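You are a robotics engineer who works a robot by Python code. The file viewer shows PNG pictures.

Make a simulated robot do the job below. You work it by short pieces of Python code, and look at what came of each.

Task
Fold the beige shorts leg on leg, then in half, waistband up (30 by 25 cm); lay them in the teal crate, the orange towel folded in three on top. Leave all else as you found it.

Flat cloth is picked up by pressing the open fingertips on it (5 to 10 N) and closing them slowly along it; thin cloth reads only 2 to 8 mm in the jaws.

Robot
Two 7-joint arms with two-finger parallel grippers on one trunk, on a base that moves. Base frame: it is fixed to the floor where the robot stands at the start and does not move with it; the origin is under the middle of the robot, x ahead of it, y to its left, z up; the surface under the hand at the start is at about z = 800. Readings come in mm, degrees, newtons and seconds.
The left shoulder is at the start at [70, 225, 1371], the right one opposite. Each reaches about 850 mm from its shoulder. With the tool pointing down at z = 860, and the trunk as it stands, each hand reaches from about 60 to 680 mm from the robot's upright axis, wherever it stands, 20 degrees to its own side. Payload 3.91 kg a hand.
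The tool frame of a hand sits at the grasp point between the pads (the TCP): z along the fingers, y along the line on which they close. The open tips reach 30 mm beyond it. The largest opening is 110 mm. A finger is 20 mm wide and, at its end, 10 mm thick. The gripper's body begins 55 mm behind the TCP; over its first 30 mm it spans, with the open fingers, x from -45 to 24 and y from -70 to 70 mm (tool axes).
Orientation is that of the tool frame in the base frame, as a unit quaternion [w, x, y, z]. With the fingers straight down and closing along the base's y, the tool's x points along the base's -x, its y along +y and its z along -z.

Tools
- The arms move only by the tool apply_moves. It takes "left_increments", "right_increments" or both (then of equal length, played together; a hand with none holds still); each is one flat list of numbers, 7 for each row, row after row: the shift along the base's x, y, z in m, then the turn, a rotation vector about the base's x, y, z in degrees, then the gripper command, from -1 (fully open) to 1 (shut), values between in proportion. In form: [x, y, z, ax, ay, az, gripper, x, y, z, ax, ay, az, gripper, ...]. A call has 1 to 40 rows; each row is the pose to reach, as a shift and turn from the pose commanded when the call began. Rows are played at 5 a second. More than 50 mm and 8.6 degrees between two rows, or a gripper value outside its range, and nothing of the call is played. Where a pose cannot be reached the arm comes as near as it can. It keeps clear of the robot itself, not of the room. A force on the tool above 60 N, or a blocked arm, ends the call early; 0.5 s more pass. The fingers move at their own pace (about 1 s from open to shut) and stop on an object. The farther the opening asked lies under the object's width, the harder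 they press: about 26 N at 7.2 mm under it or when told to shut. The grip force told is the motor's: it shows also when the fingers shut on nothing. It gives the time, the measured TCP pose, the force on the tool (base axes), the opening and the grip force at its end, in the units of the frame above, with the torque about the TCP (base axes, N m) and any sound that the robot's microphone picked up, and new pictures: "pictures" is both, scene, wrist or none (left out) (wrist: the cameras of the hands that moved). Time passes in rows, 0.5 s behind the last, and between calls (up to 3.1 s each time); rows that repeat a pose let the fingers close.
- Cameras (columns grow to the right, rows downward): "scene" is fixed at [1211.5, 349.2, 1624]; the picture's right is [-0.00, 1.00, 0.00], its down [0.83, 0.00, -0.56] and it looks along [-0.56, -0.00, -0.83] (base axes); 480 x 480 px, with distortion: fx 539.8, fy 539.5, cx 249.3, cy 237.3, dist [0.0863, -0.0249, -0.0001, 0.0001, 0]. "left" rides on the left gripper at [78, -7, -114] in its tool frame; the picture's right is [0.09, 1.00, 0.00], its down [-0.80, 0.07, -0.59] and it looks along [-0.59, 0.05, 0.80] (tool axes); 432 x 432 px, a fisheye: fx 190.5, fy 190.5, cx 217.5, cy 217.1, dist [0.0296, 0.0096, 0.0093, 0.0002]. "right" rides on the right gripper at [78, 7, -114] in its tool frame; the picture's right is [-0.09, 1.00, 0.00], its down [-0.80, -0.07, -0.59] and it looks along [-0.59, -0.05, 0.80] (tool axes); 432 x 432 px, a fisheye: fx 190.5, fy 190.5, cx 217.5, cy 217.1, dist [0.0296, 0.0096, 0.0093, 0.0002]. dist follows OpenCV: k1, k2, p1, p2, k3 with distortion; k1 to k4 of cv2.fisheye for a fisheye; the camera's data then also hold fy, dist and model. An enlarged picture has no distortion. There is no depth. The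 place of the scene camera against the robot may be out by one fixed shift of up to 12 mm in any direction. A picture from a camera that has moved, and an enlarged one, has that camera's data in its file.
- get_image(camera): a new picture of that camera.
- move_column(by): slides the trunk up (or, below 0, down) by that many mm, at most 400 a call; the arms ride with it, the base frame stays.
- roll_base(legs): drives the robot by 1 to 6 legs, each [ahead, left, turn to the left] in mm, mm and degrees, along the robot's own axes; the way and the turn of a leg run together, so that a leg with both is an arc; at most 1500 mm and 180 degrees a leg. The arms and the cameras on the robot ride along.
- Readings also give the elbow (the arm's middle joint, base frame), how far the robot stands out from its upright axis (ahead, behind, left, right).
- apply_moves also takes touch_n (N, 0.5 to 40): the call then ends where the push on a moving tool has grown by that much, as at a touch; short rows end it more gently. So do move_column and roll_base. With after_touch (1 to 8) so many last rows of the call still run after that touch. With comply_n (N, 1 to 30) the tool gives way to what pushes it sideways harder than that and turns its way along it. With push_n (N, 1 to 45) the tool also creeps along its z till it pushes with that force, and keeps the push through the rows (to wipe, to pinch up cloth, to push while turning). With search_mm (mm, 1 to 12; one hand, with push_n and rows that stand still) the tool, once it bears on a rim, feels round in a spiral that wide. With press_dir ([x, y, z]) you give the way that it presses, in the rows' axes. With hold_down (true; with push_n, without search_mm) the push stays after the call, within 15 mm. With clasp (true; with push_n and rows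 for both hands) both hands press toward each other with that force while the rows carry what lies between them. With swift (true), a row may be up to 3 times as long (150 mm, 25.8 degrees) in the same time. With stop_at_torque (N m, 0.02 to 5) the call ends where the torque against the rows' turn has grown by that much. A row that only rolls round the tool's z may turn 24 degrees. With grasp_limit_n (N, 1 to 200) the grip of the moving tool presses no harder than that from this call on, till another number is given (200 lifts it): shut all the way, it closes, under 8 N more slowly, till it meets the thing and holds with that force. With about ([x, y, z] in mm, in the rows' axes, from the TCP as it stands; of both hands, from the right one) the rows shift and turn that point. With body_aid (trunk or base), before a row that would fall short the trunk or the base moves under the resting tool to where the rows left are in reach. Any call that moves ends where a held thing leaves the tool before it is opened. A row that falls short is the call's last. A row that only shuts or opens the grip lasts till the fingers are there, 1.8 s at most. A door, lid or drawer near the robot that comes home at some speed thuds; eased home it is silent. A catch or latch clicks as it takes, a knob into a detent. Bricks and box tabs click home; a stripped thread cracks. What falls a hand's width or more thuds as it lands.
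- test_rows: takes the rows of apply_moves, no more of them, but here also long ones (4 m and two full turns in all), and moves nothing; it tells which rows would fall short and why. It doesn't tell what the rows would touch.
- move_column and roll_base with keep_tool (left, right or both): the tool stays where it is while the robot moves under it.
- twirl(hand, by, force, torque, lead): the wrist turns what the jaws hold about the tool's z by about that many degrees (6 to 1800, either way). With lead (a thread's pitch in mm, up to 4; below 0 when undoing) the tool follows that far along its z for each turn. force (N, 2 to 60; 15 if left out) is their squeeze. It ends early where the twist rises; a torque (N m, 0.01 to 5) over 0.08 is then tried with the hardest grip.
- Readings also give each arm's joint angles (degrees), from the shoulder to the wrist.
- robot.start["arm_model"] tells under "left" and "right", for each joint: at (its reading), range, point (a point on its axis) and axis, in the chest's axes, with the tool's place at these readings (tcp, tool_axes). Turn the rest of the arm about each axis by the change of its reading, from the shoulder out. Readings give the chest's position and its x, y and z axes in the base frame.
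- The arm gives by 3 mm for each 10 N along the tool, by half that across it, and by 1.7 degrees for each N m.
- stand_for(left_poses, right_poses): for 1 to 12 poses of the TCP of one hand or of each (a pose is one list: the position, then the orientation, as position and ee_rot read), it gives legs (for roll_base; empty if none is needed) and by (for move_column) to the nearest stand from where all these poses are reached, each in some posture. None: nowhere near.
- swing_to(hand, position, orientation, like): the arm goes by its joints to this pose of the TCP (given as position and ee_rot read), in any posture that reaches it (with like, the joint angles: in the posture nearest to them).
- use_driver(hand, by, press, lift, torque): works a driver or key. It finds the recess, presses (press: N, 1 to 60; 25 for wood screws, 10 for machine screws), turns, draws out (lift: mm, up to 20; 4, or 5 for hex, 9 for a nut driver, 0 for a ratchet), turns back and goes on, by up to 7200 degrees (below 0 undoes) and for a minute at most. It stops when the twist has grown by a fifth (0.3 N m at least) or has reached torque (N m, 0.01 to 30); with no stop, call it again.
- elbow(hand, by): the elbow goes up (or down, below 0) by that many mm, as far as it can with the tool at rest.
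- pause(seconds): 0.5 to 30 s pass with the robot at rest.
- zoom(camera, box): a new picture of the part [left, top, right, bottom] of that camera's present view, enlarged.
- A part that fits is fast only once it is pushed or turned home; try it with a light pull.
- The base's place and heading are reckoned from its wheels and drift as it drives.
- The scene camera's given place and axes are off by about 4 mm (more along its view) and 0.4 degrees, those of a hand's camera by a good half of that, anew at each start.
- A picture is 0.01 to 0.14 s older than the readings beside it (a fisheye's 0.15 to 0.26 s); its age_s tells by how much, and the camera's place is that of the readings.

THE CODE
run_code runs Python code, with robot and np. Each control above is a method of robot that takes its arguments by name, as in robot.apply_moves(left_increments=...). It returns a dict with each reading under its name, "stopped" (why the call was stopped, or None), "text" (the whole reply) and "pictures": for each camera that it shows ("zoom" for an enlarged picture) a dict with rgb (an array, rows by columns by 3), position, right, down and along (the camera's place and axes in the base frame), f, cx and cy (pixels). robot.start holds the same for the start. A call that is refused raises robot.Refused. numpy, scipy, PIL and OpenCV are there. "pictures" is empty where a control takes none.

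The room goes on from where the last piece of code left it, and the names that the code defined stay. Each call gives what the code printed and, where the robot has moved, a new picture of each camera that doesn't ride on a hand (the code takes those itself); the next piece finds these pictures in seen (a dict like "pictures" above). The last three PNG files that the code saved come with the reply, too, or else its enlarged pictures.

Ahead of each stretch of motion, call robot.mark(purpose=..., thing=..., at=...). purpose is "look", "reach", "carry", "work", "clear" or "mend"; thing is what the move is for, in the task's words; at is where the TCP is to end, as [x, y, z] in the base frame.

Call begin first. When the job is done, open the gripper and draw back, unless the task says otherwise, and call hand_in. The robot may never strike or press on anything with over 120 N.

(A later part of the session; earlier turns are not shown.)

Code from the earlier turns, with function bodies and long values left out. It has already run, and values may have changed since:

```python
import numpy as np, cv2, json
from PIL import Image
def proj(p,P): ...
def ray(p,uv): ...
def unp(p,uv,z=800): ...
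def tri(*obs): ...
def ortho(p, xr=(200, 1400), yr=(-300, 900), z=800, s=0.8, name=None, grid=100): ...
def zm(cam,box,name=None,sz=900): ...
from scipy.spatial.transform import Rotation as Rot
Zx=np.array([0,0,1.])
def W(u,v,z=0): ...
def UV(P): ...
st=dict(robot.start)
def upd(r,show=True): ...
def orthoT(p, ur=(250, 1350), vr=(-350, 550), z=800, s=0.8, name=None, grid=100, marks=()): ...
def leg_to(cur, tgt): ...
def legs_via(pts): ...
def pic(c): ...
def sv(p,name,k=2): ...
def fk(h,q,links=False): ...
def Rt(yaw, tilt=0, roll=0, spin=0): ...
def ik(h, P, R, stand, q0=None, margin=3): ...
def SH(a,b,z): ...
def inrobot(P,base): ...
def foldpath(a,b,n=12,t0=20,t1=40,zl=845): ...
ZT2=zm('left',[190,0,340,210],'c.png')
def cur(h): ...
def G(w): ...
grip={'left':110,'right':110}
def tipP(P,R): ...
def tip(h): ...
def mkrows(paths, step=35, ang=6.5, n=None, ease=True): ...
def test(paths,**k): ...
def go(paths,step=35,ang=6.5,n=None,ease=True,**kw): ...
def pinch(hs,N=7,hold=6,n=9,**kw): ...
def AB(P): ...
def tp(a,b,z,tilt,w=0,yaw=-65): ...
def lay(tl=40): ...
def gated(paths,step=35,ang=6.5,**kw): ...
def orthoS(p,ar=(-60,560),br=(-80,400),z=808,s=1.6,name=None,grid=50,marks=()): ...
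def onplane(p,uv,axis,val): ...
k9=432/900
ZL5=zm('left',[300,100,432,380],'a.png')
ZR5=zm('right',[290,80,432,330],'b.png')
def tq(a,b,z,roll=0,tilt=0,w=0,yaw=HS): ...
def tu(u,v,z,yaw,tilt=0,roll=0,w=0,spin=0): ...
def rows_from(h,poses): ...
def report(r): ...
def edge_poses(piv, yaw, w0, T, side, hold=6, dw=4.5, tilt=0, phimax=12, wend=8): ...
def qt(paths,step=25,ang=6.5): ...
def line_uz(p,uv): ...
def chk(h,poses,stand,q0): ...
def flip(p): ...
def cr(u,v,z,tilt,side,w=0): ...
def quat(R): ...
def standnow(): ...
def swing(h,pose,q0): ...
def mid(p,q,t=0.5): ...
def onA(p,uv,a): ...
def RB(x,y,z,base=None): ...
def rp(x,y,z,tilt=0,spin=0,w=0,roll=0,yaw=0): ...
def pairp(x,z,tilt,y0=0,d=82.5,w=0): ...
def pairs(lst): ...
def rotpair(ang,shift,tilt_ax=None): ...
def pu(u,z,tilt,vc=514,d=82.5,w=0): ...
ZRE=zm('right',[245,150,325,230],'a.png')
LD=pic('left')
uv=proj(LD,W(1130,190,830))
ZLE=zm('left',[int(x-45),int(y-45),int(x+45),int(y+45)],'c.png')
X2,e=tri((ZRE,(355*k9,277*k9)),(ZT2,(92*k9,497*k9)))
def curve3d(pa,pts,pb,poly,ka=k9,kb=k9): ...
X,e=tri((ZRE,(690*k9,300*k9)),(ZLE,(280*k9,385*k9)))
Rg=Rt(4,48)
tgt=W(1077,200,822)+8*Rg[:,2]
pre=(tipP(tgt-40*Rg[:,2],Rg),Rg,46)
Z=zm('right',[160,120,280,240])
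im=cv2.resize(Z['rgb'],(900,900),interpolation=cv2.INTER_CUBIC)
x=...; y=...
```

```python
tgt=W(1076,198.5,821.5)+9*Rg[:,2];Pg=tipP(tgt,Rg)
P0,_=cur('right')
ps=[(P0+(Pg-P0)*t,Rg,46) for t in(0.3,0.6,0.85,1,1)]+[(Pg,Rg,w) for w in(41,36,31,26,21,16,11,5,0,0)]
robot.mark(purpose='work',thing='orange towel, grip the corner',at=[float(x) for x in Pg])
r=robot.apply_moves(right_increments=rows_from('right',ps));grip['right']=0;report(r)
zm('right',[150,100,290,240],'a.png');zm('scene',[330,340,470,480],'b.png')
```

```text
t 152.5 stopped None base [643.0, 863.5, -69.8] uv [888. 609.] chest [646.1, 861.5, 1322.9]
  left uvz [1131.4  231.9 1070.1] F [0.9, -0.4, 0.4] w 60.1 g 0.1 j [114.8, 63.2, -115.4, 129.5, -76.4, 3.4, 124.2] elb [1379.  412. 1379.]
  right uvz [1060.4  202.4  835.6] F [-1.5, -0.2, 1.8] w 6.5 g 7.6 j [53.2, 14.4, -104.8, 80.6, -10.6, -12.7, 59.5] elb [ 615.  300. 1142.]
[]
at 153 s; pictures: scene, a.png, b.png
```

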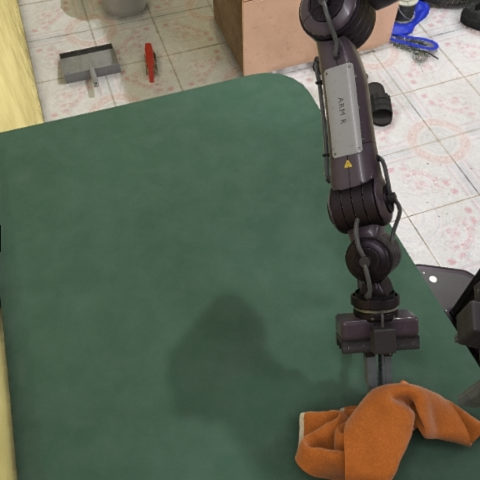

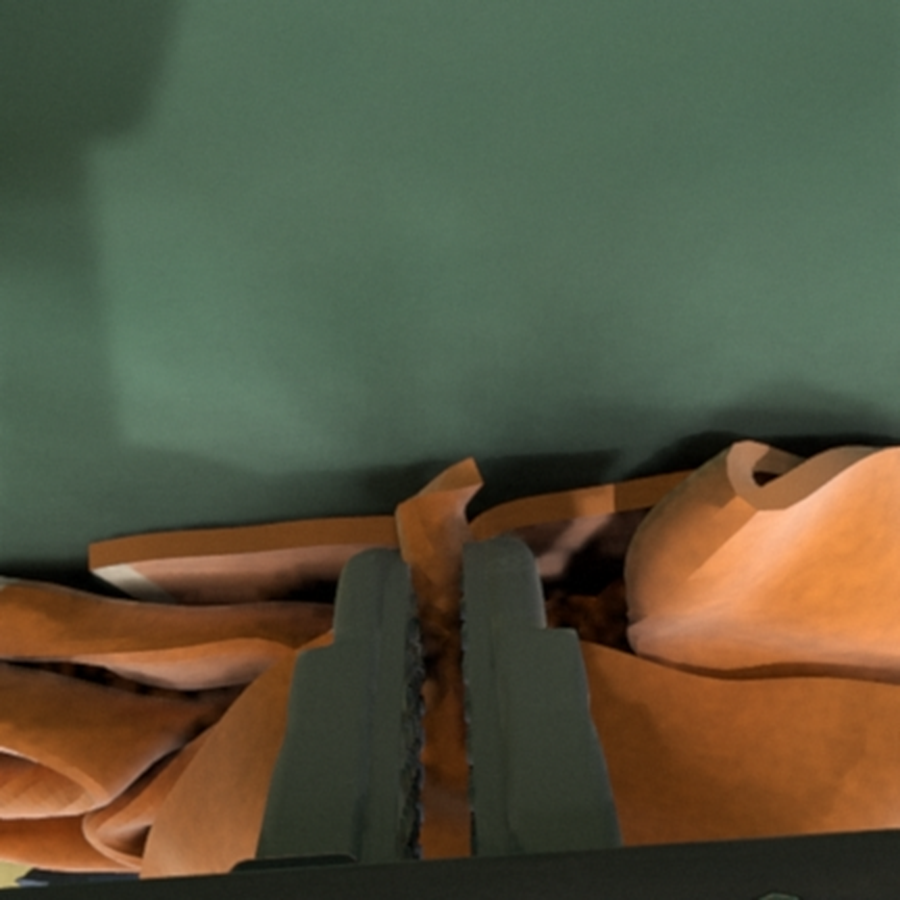

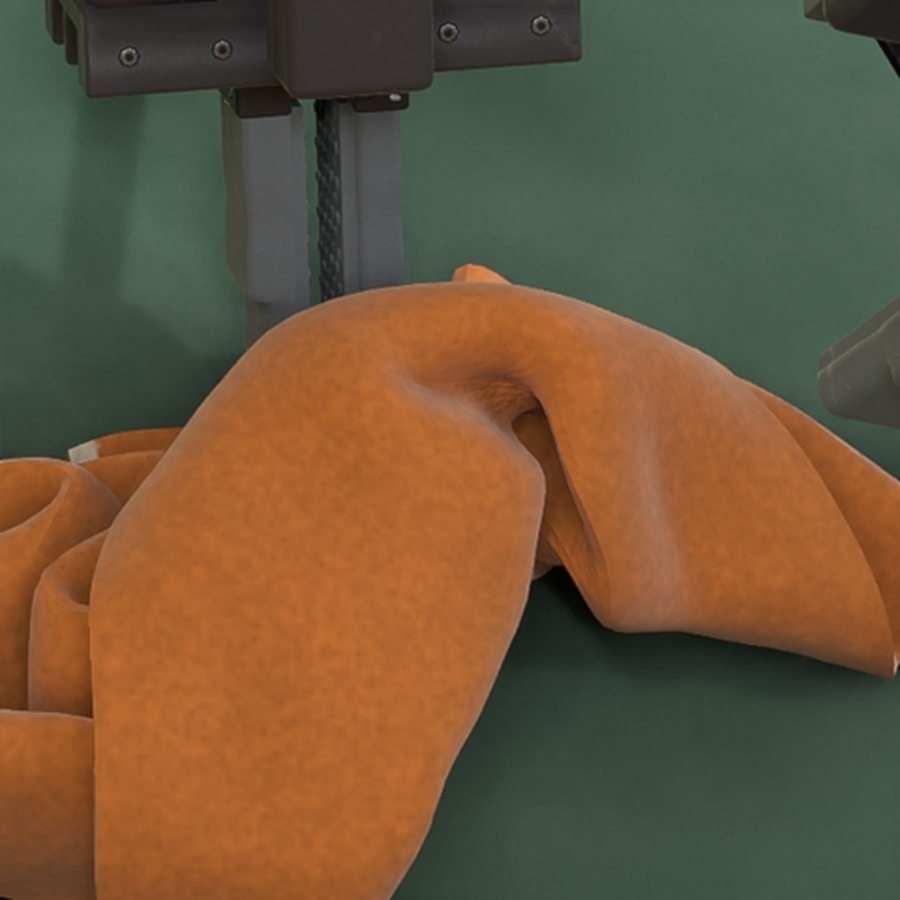

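```python
HV=-71.1
ps=[tu(1060,200,860,4,42),tu(1000,180,980,5,20,-10),tu(920,140,1120,HV,30,0,0,85),tu(880,110,1230,HV,50,0,0,90)]
robot.mark(purpose='work',thing='orange towel, lift to unfold',at=[float(x) for x in ps[-1][0]+120*Zx])
r=gated({'right':ps},step=32)
if r: upd(robot.move_column(by=120))
print(UV(tip('right')))
sv(pic('scene'),'a.png');sv(pic('left'),'b.png');sv(pic('right'),'c.png')
```

```text
t 156.7 stopped None base [643.0, 863.5, -69.8] uv [888. 609.] chest [645.9, 861.7, 1322.0]
  left uvz [1131.5  231.8 1070.1] F [1.6, -1.1, 0.8] w 60.1 g 0.1 j [114.9, 63.2, -115.4, 129.5, -76.5, 3.6, 124.1] elb [1379.  412. 1378.]
  right uvz [ 880.2  132.1 1249.3] F [-0.8, -1.9, 0.9] w 4.6 g 25.8 j [142.3, 12.4, -111.6, 122.9, -71.6, -9.2, 109.3] elb [ 624.  347. 1553.]
["right joints allow a turn about the tool's z of: [60.0, -290.0]"]
t 158.7 stopped None base [643.0, 863.5, -69.8] uv [888. 609.] chest [646.7, 860.9, 1442.7]
  left uvz [1131.7  231.3 1188.9] F [1.7, -1.5, -0.8] w 60.1 g 0.1 j [114.9, 63.1, -115.8, 129.5, -76.2, 3.4, 124.3] elb [1377.  411. 1499.]
  right uvz [ 880.8  131.7 1368.1] F [-0.6, -3.5, -0.1] w 4.6 g 26.2 j [142.3, 12.2, -111.9, 123.0, -71.4, -9.3, 109.6] elb [ 625.  346. 1674.]
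[ 881.02651519  108.7624557  1348.74015222]
at 160 s; pictures: scene, a.png, b.png, c.png
```

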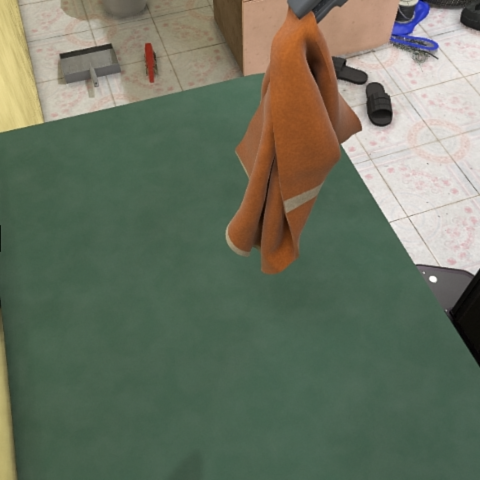

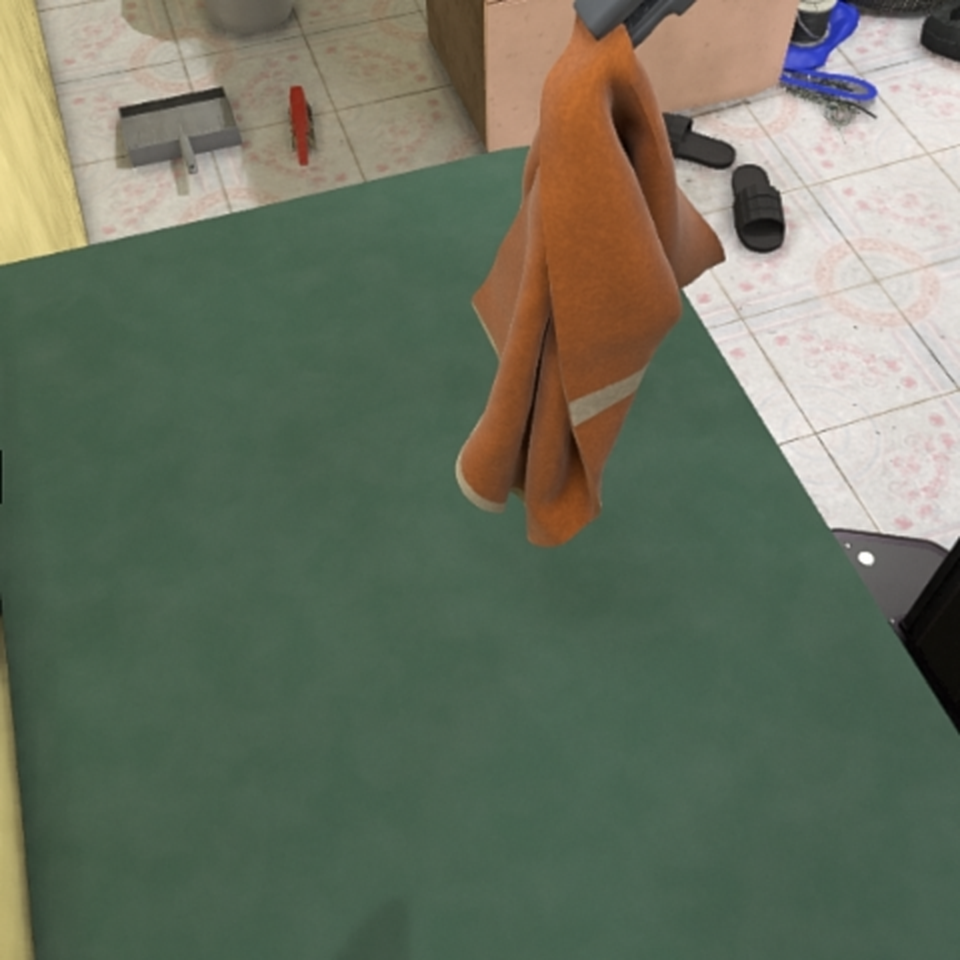

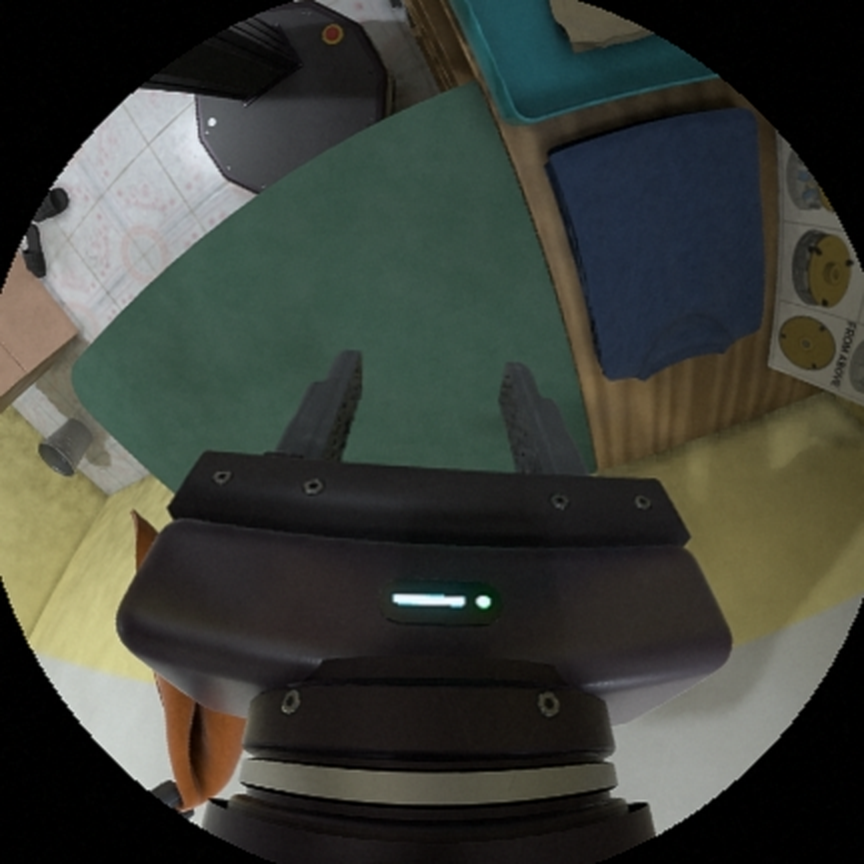

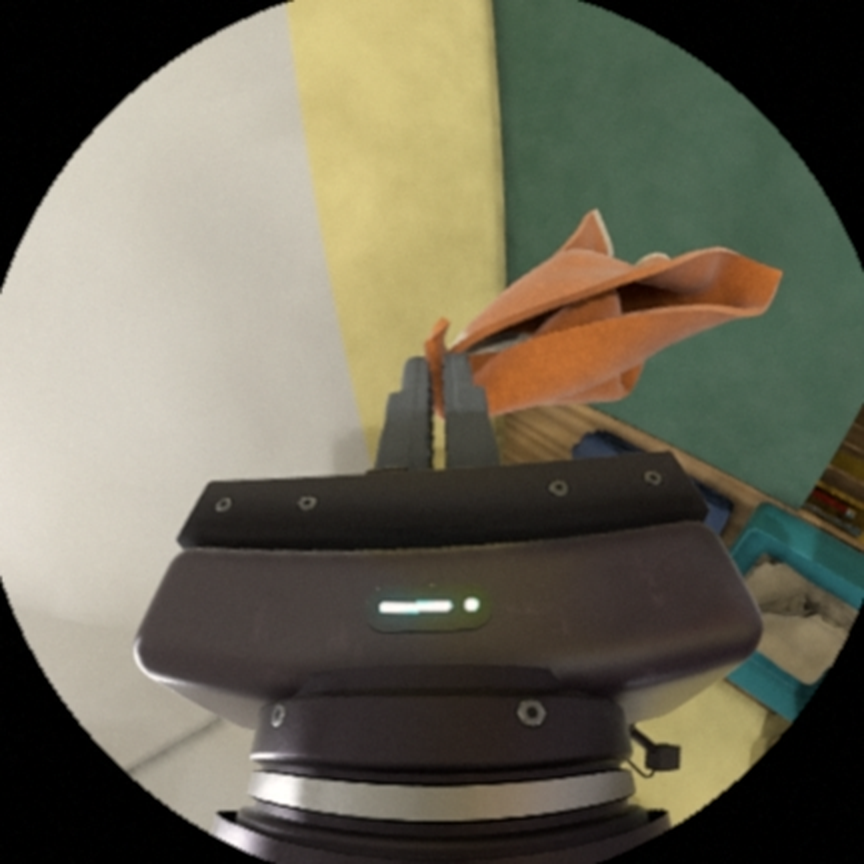

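```python
ZS=zm('scene',[160,0,450,290],'a.png')
ZRF=zm('right',[200,60,400,260],'b.png')
ZLF=zm('left',[20,220,170,420],'c.png')
```

```text
at 161 s; pictures: a.png, b.png, c.png
```

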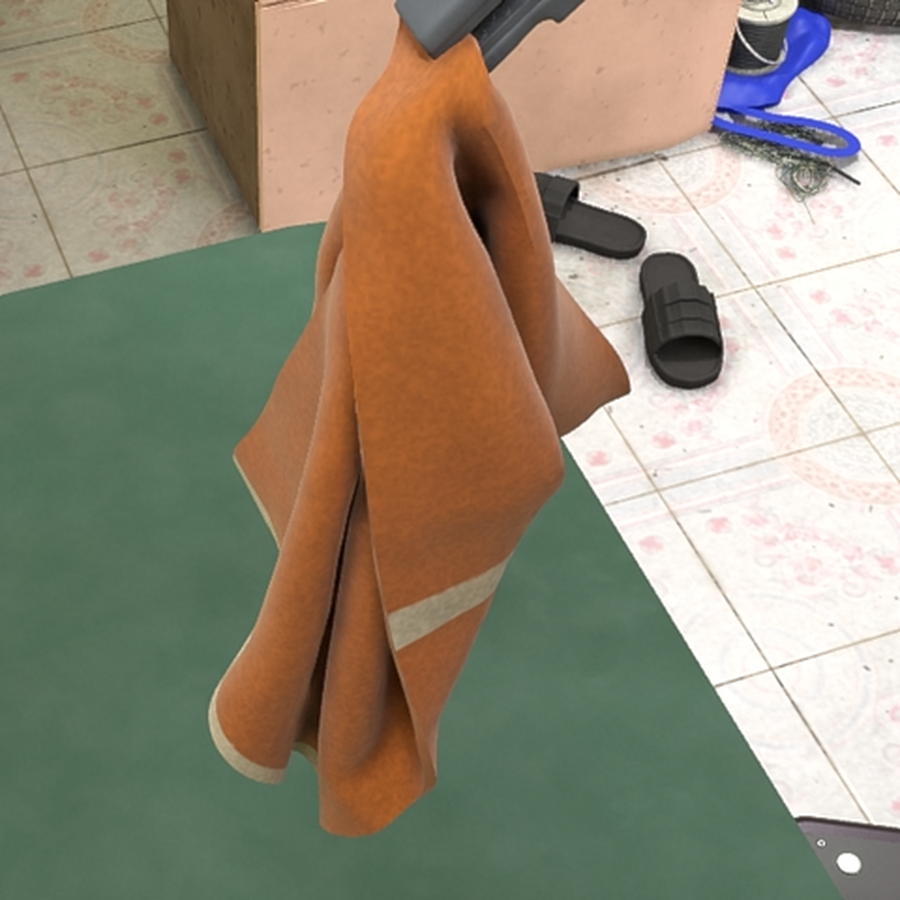

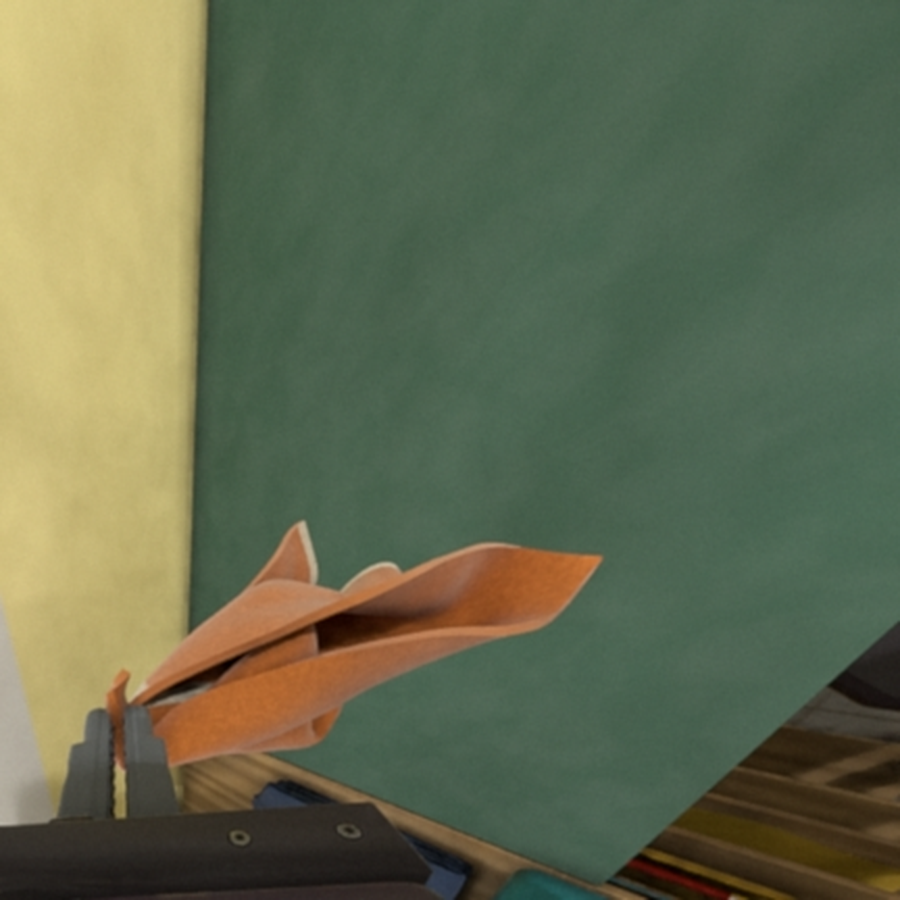

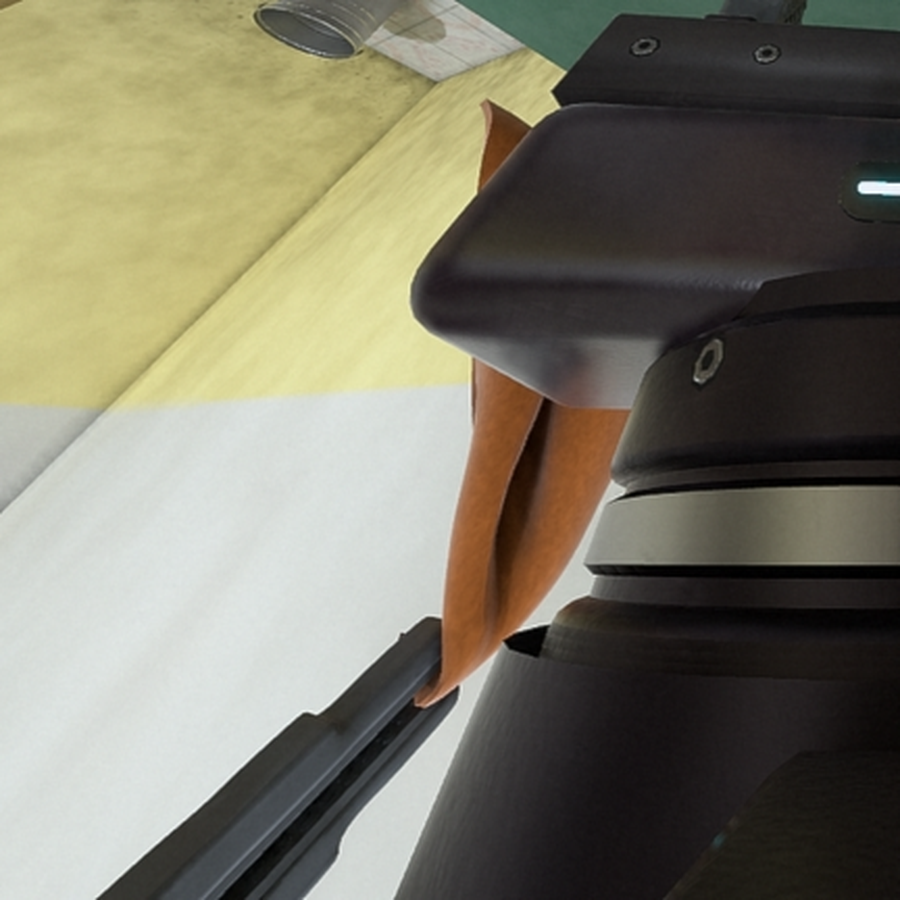

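```python
T0=tip('right')
def t2(n,*obs):
    X,e=tri(*[(p,np.array(uv)*(p['rgb'].shape[0]/900)) for p,uv in obs]);print(n,UV(X).round(),np.round(e,1),'dist',round(np.linalg.norm(X-T0)));return X
P1=t2('P1',(ZS,(234,456)),(ZRF,(303,521)))
P2=t2('P2',(ZS,(630,392)),(ZRF,(603,558)),(ZLF,(485,100)))
P3=t2('bottom cream',(ZS,(212,715)),(ZRF,(385,565)))
P4=t2('front fold',(ZS,(562,480)),(ZRF,(325,740)))
ZG=zm('right',[205,140,305,240],'a.png')
zm('scene',[215,130,345,280],'b.png')
zm('right',[270,90,400,200],'c.png')
```

```text
P1 [ 820.   68. 1139.] [0.4 0.4] dist 223
P2 [ 842.  218. 1147.] [6.6 5.3 2.5] dist 232
bottom cream [ 854.   64. 1000.] [19.7 19.7] dist 353
front fold [ 931.  147. 1212.] [0.4 0.4] dist 150
at 161 s; pictures: a.png, b.png, c.png
```

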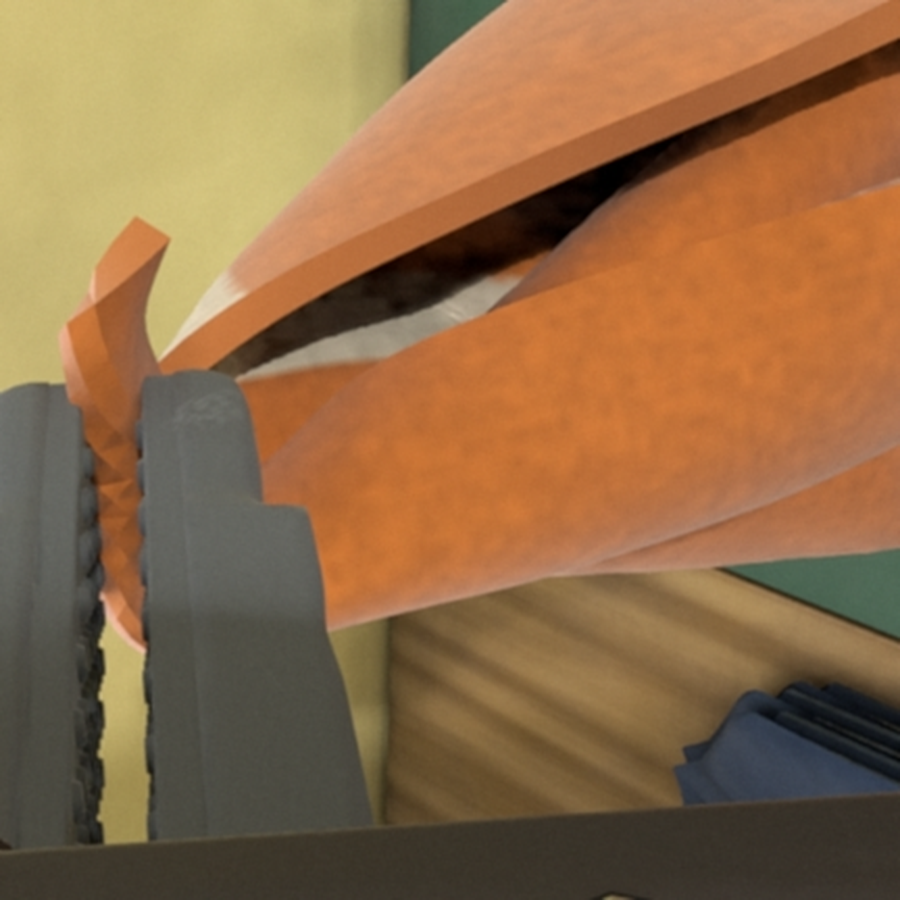

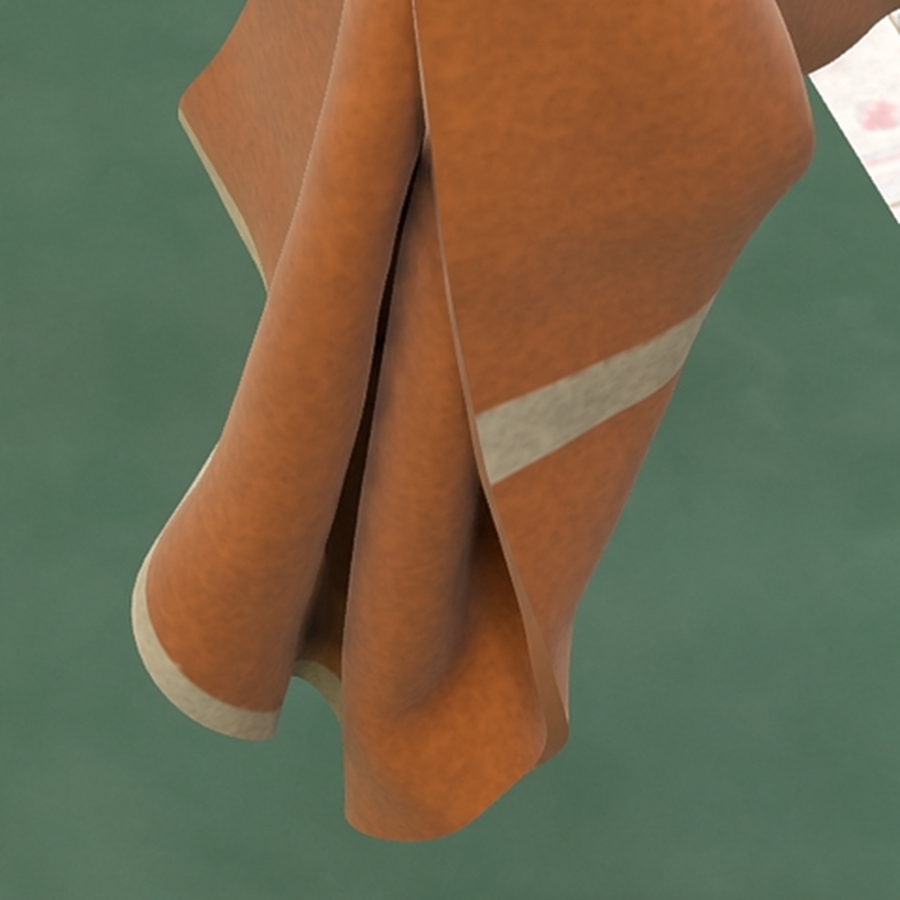

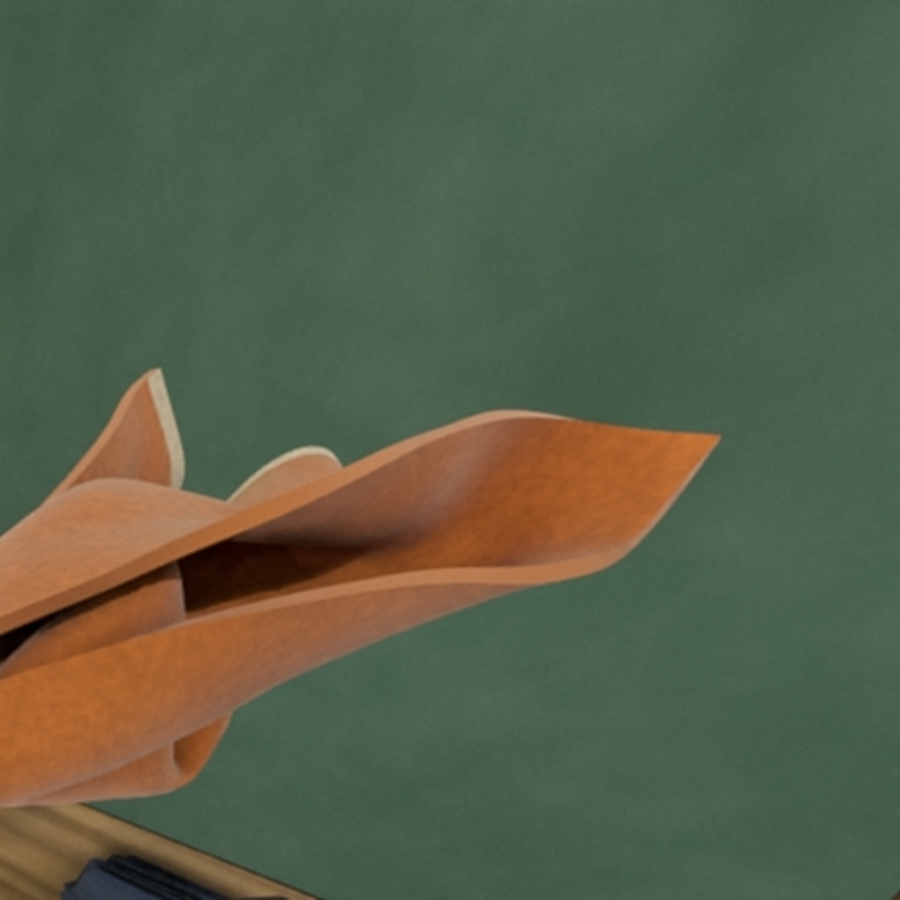

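```python
zm('scene',[255,0,345,90],'a.png')
zm('left',[55,340,135,420],'b.png')
a=zm('right',[340,100,410,170]);b=zm('scene',[305,75,385,155])
Image.fromarray(np.hstack([cv2.resize(a['rgb'],(800,800),interpolation=cv2.INTER_CUBIC),cv2.resize(b['rgb'],(800,800),interpolation=cv2.INTER_CUBIC)])).save('c.png')
```

```text
at 161 s; pictures: a.png, b.png, c.png
```

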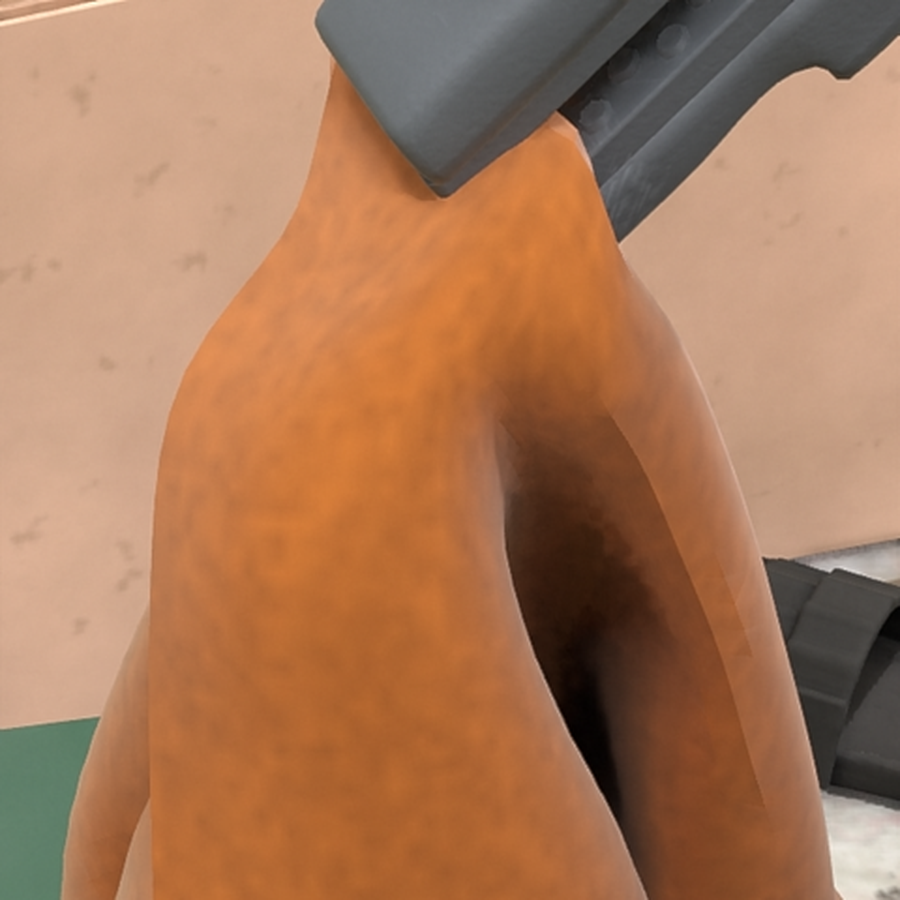

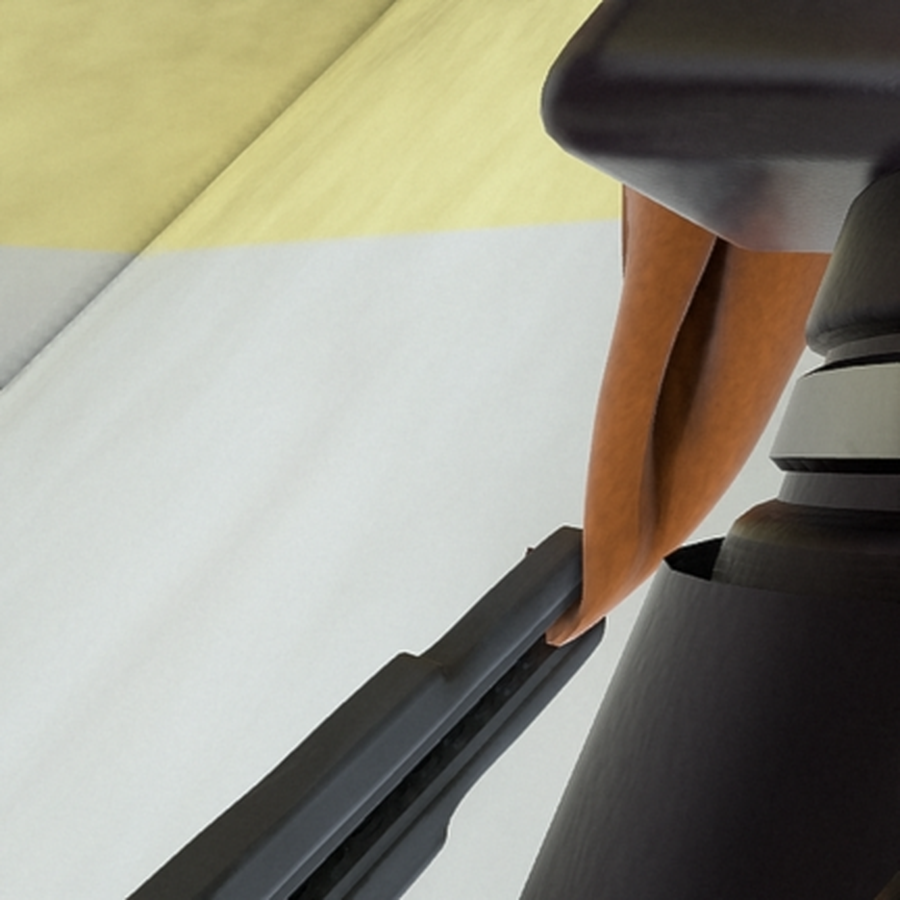

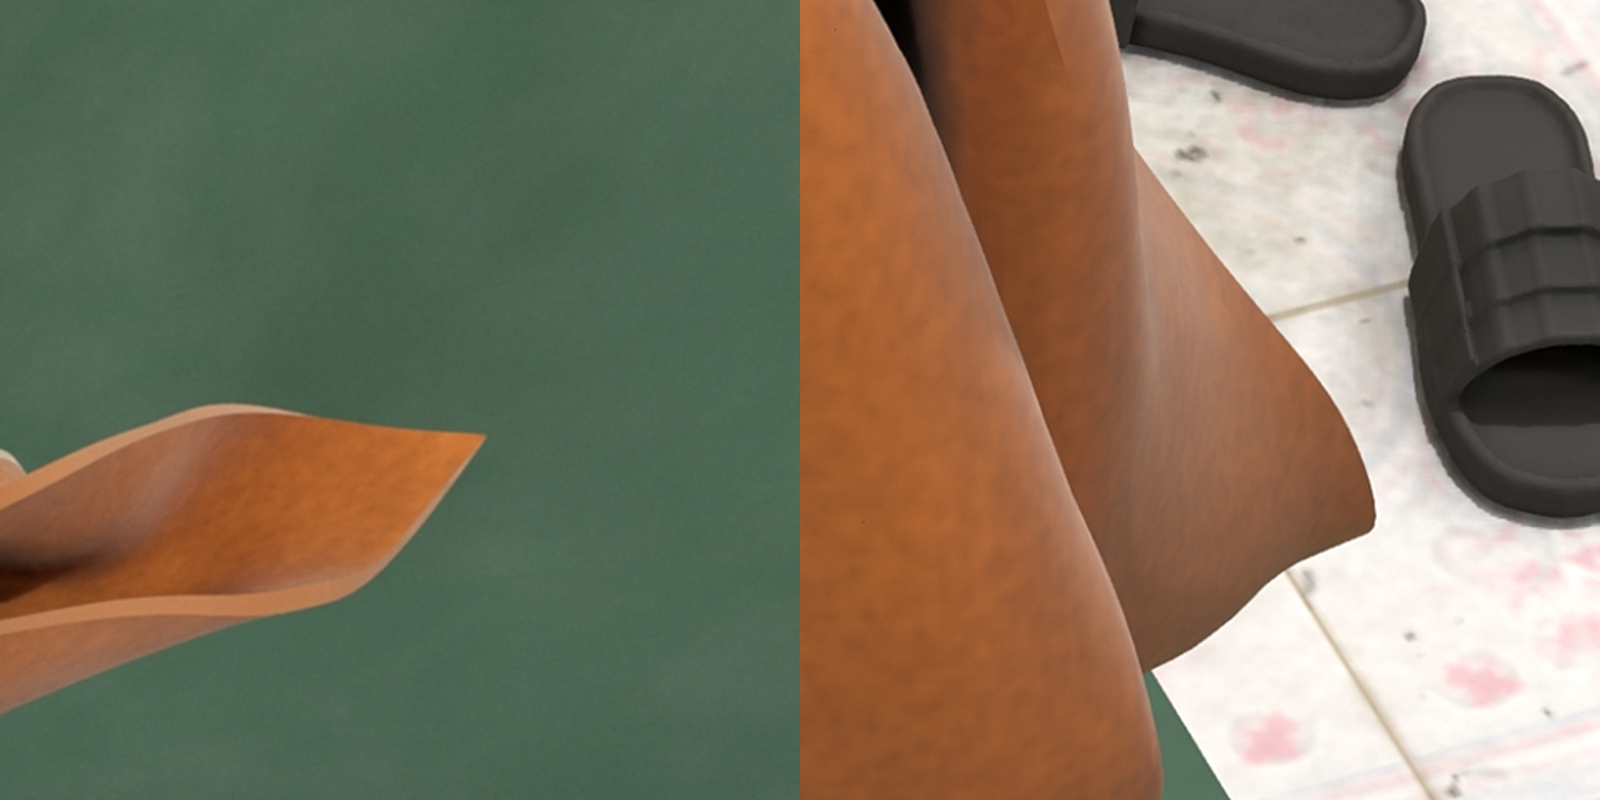

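```python
PR,RR_=cur('right');sh=W(95,-95,0)
P2n=P2+sh+W(3,4,0);print(UV(P2n))
u,v,z=UV(P2n)
pl=tu(u,v+75,z+30,HV,75,0,70)
paths={'right':[(PR+sh*0.6,RR_,0),(PR+sh,RR_,0)],'left':[tu(1050,250,1160,-88,42,0,66),pl]}
print(qt({'right':paths['right']+[paths['right'][-1]],'left':paths['left']+[tu(u,v-25,z+15,HV,75,0,70)]},30,7))
robot.mark(purpose='reach',thing='orange towel, second corner',at=[float(x) for x in P2n])
r=gated(paths,25,6)
sv(pic('left'),'a.png');sv(pic('right'),'b.png')
```

```text
[ 940.41707499  127.06075529 1147.45269672]
left hand would fall short: row 5, 6, 7, 8, 9, 10, 11, 12, 13, 14, 15 (row 5: joint 4 at its end (1 is at the shoulder); short by 11.0 mm and 5.0 degrees; another posture
NOT RUN: left hand would fall short: row 6, 7, 8, 9, 10, 11, 12, 13, 14, 15, 16 (row 6: joint 4, 5 at its end (1 is at the shoulder); short by 12.0 mm and 5.0 degrees; another posture of the arm reaches the last pose; with body_aid the robot looks for a place from which the rows are in reach)
at 161 s; pictures: scene, a.png, b.png
```

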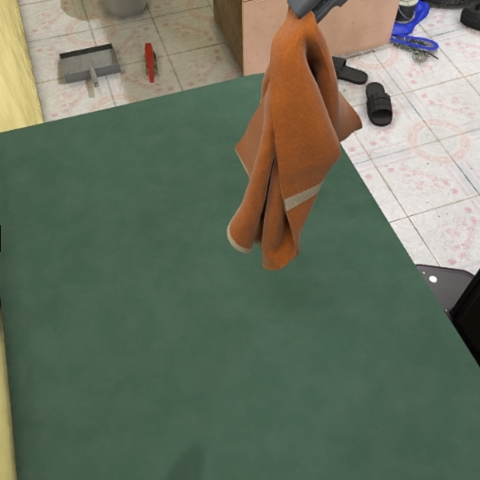

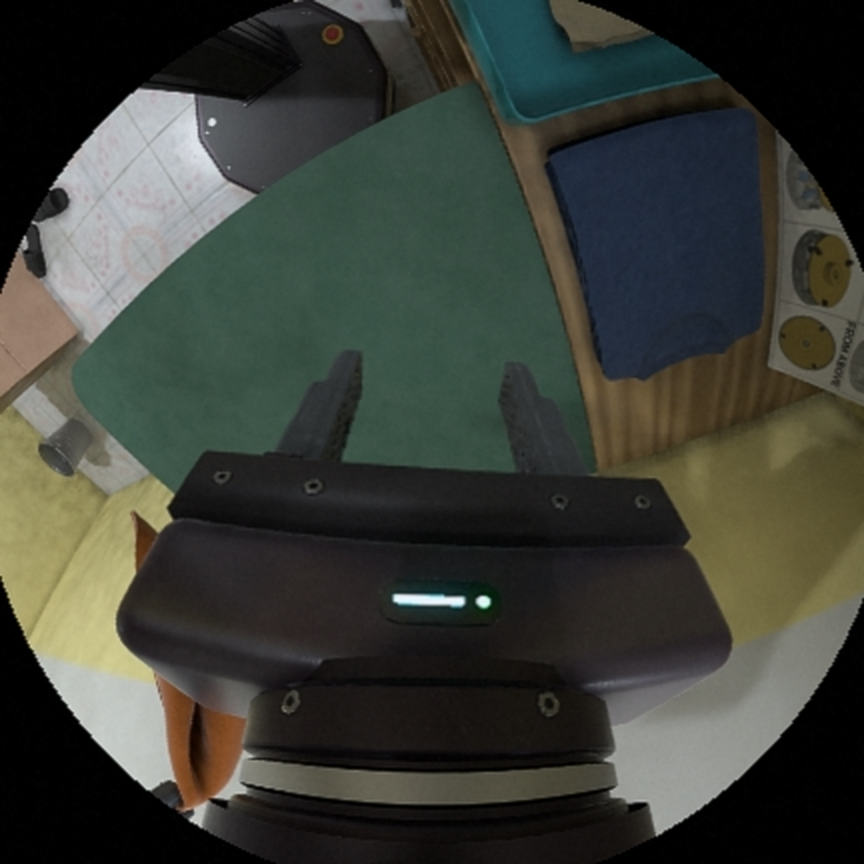

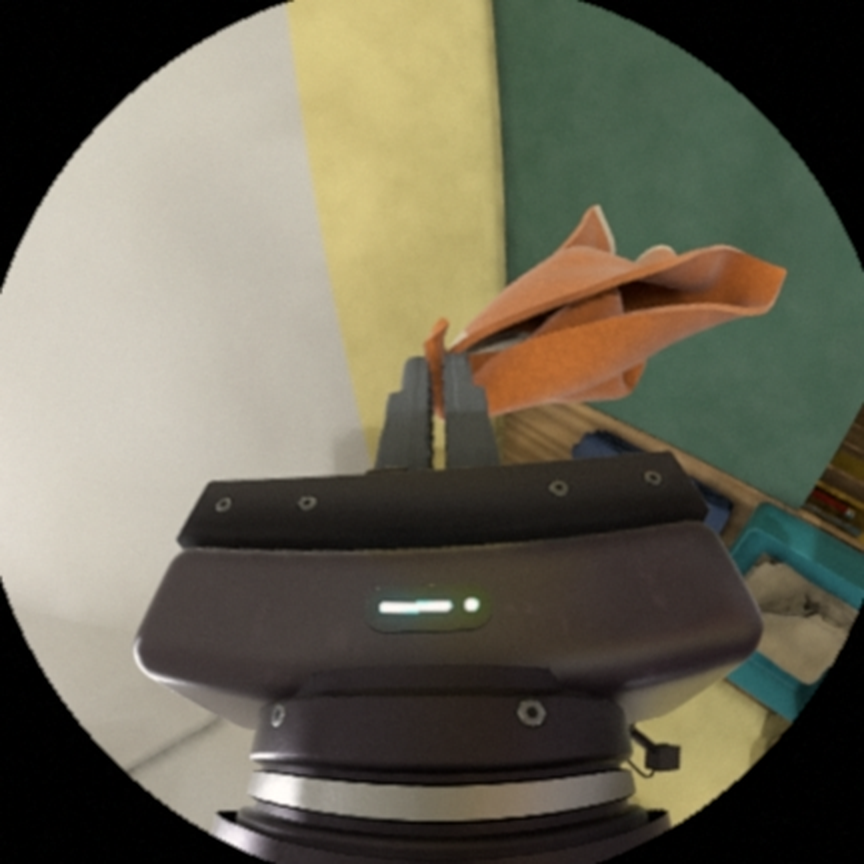

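```python
def appr(P,yaw,tilt,back,w=70,spin=0):
    R=Rt(yaw,tilt,0,spin);return (tipP(P-back*R[:,2],R),R,w)
for du,dv in [(95,-95),(60,-170),(0,-200)]:
  for yaw in(-71,-95,-115):
    for tl in(60,80):
      sh=W(du,dv,0);g=P2+sh+W(8,-14,22)
      a=appr(g,yaw,tl,85);b=appr(g,yaw,tl,-5)
      print(du,dv,yaw,tl,qt({'right':[(PR+sh,RR_,0)]*2,'left':[a,b]},45,10)[:110])
```

```text
95 -95 -71 60 left hand would fall short: row 6, 7, 8, 9, 10, 11 (row 6: joint 4, 5, 7 at its end (1 is at the shoulder); sh
95 -95 -71 80 left hand would fall short: row 5, 6, 7, 8 (row 5: joint 4, 5 at its end (1 is at the shoulder); short by 5.0 
95 -95 -95 60 left hand would fall short: row 7 (row 7: joint 4, 5 at its end (1 is at the shoulder); short by 23.0 mm and 8
95 -95 -95 80 left hand would fall short: row 6, 7, 8, 9, 10, 11, 12 (row 6: the arm would meet the robot's body; short by 5
95 -95 -115 60 OK
95 -95 -115 80 OK
60 -170 -71 60 left hand would fall short: row 6, 7, 8, 9 (row 6: joint 5, 7 at its end (1 is at the shoulder); short by 13.0
60 -170 -71 80 OK
60 -170 -95 60 OK
60 -170 -95 80 OK
60 -170 -115 60 OK
60 -170 -115 80 OK
0 -200 -71 60 left hand would fall short: row 7, 8, 9, 10 (row 7: joint 5, 7 at its end (1 is at the shoulder); short by 31.
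0 -200 -71 80 left hand would fall short: row 7, 8 (row 7: joint 5, 7 at its end (1 is at the shoulder); short by 9.0 mm and
0 -200 -95 60 OK
0 -200 -95 80 OK
0 -200 -115 60 OK
0 -200 -115 80 OK
at 161 s; pictures: scene
```

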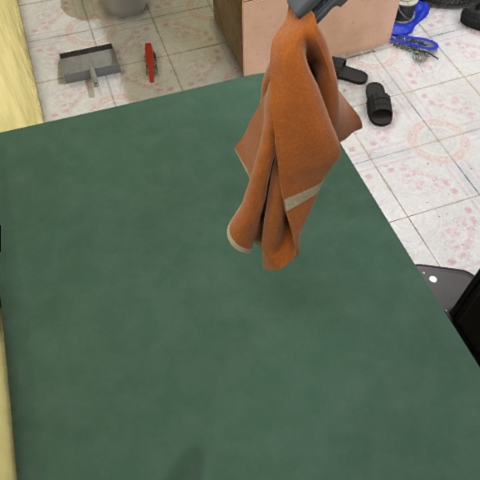

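```python
Rz=Rot.from_euler('z',-20,degrees=True).as_matrix();T0=tip('right');sh=W(50,-170,0)
Rn=Rz@RR_;pr=(tipP(T0+sh,Rn),Rn,0)
P2n=T0+sh+Rz@(P2+W(3,4,0)-T0);print(UV(P2n))
g=P2n+W(3,-16,22)
a=appr(g,-88,80,95);b=appr(g,-88,80,-5)
print(qt({'right':[pr,pr],'left':[a,b]},30,7))
r=gated({'right':[pr],'left':[a]},20,6)
sv(pic('left'),'a.png');sv(pic('right'),'b.png')
```

```text
[ 936.31488767   57.40717761 1147.45269672]
OK
t 163.0 stopped stopped in row 9 (left hand): the arm was blocked (forearm on something outside); the commanded pose is now the measured one base [643.0, 863.5, -69.8] uv [888. 609.] chest [644.8, 861.1, 1442.3]
  left uvz [1060.6  199.5 1192.6] F [0.9, -0.5, -1.2] w 66.1 g 0.2 j [105.3, 70.3, -115.8, 141.8, -49.2, -31.7, 123.8] elb [1395.  437. 1465.]
  right uvz [ 905.2   56.3 1368.8] F [-0.2, -2.9, -0.3] w 4.6 g 25.9 j [136.4, 1.4, -116.4, 100.6, -72.4, -6.5, 105.6] elb [ 681.  322. 1654.]
["left joints allow a turn about the tool's z of: [300.0, -50.0]", "right joints allow a turn about the tool's z of: [70.0, -180.0]", 'the left forearm leant on something, up to 21 N', 'stops so far: 1', 'stopped in row 9 (left hand): the arm was blocked (forearm on something outside); the commanded pose is now the measured one']
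at 164 s; pictures: scene, a.png, b.png
```

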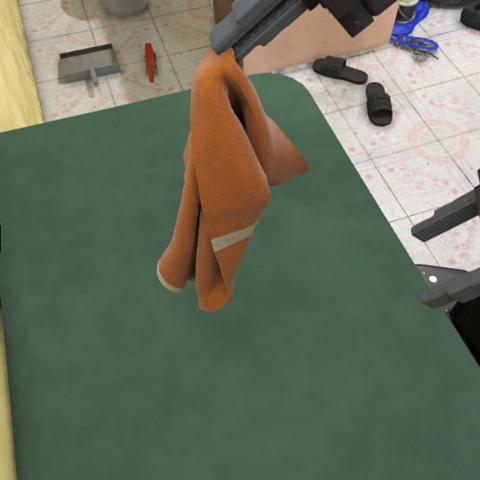

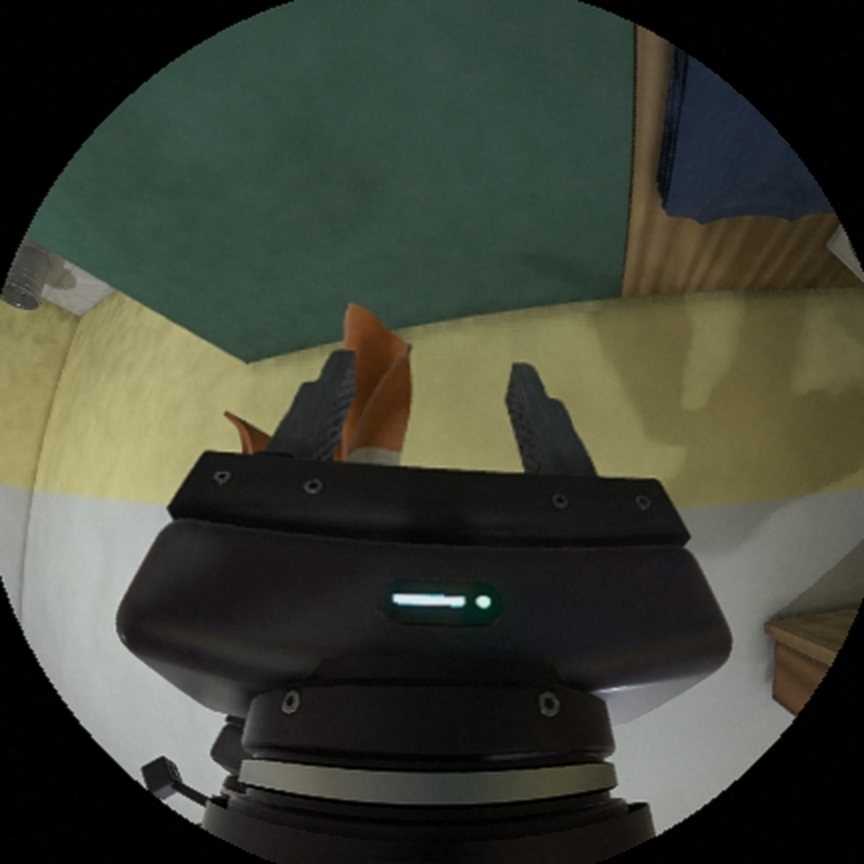

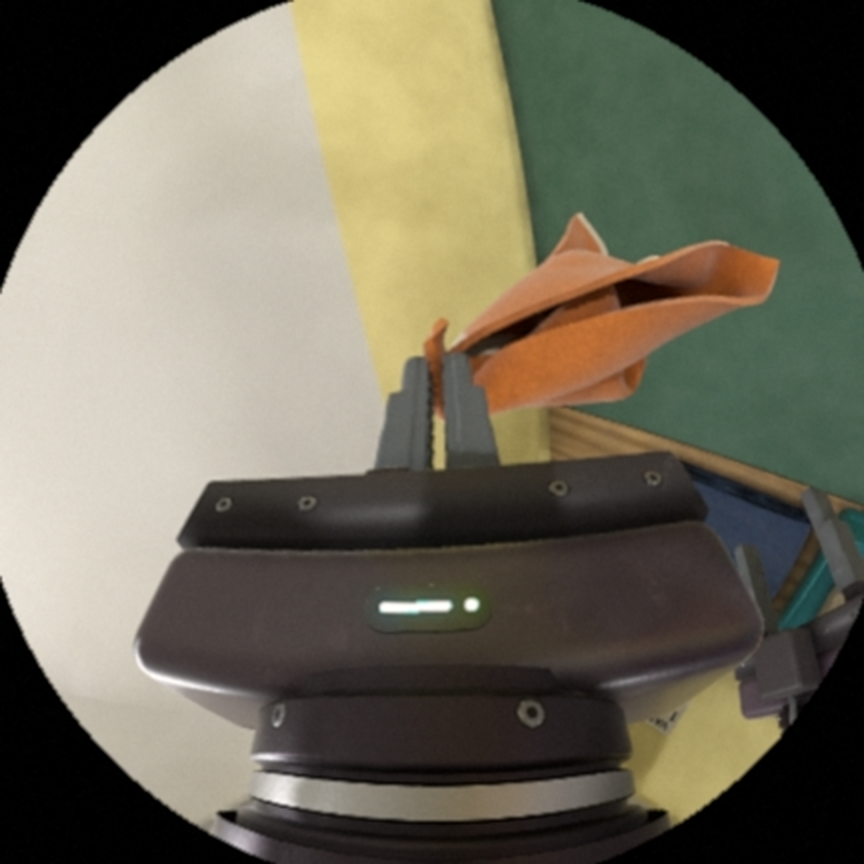

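```python
LE=pic('left');RE=pic('right')
ZA=zm('left',[330,250,432,400],'a.png');ZB=zm('right',[250,250,432,432],'b.png')
X,e=tri((LE,(765/2,625/2)),(ZR5,(748*k9,556*k9)));print('shelf corner',UV(X).round(),e)
q=st['left_joint angles'];_,_,pts=fk('left',q,True)
Rb=Rot.from_euler('z',st['robot x, y, heading'][2],degrees=True).as_matrix()
print([UV(Rb@p+np.array(st['chest position'])).round() for p in pts])
print(UV(LE['position']).round(),UV(ZL5['position']).round(),UV(ZR5['position']).round())
```

```text
shelf corner [1425. -292. 1386.] [4.773506819263767, 4.7735068192640835]
[array([1044.,  543., 1443.]), array([1114.,  544., 1443.]), array([1199.,  517., 1451.]), array([1392.,  435., 1467.]), array([1138.,  318., 1410.]), array([1101.,  311., 1345.]), array([1088.,  279., 1302.])]
[1107.  323. 1234.] [766. 522. 891.] [408. 381. 965.]
at 167 s; pictures: a.png, b.png
```

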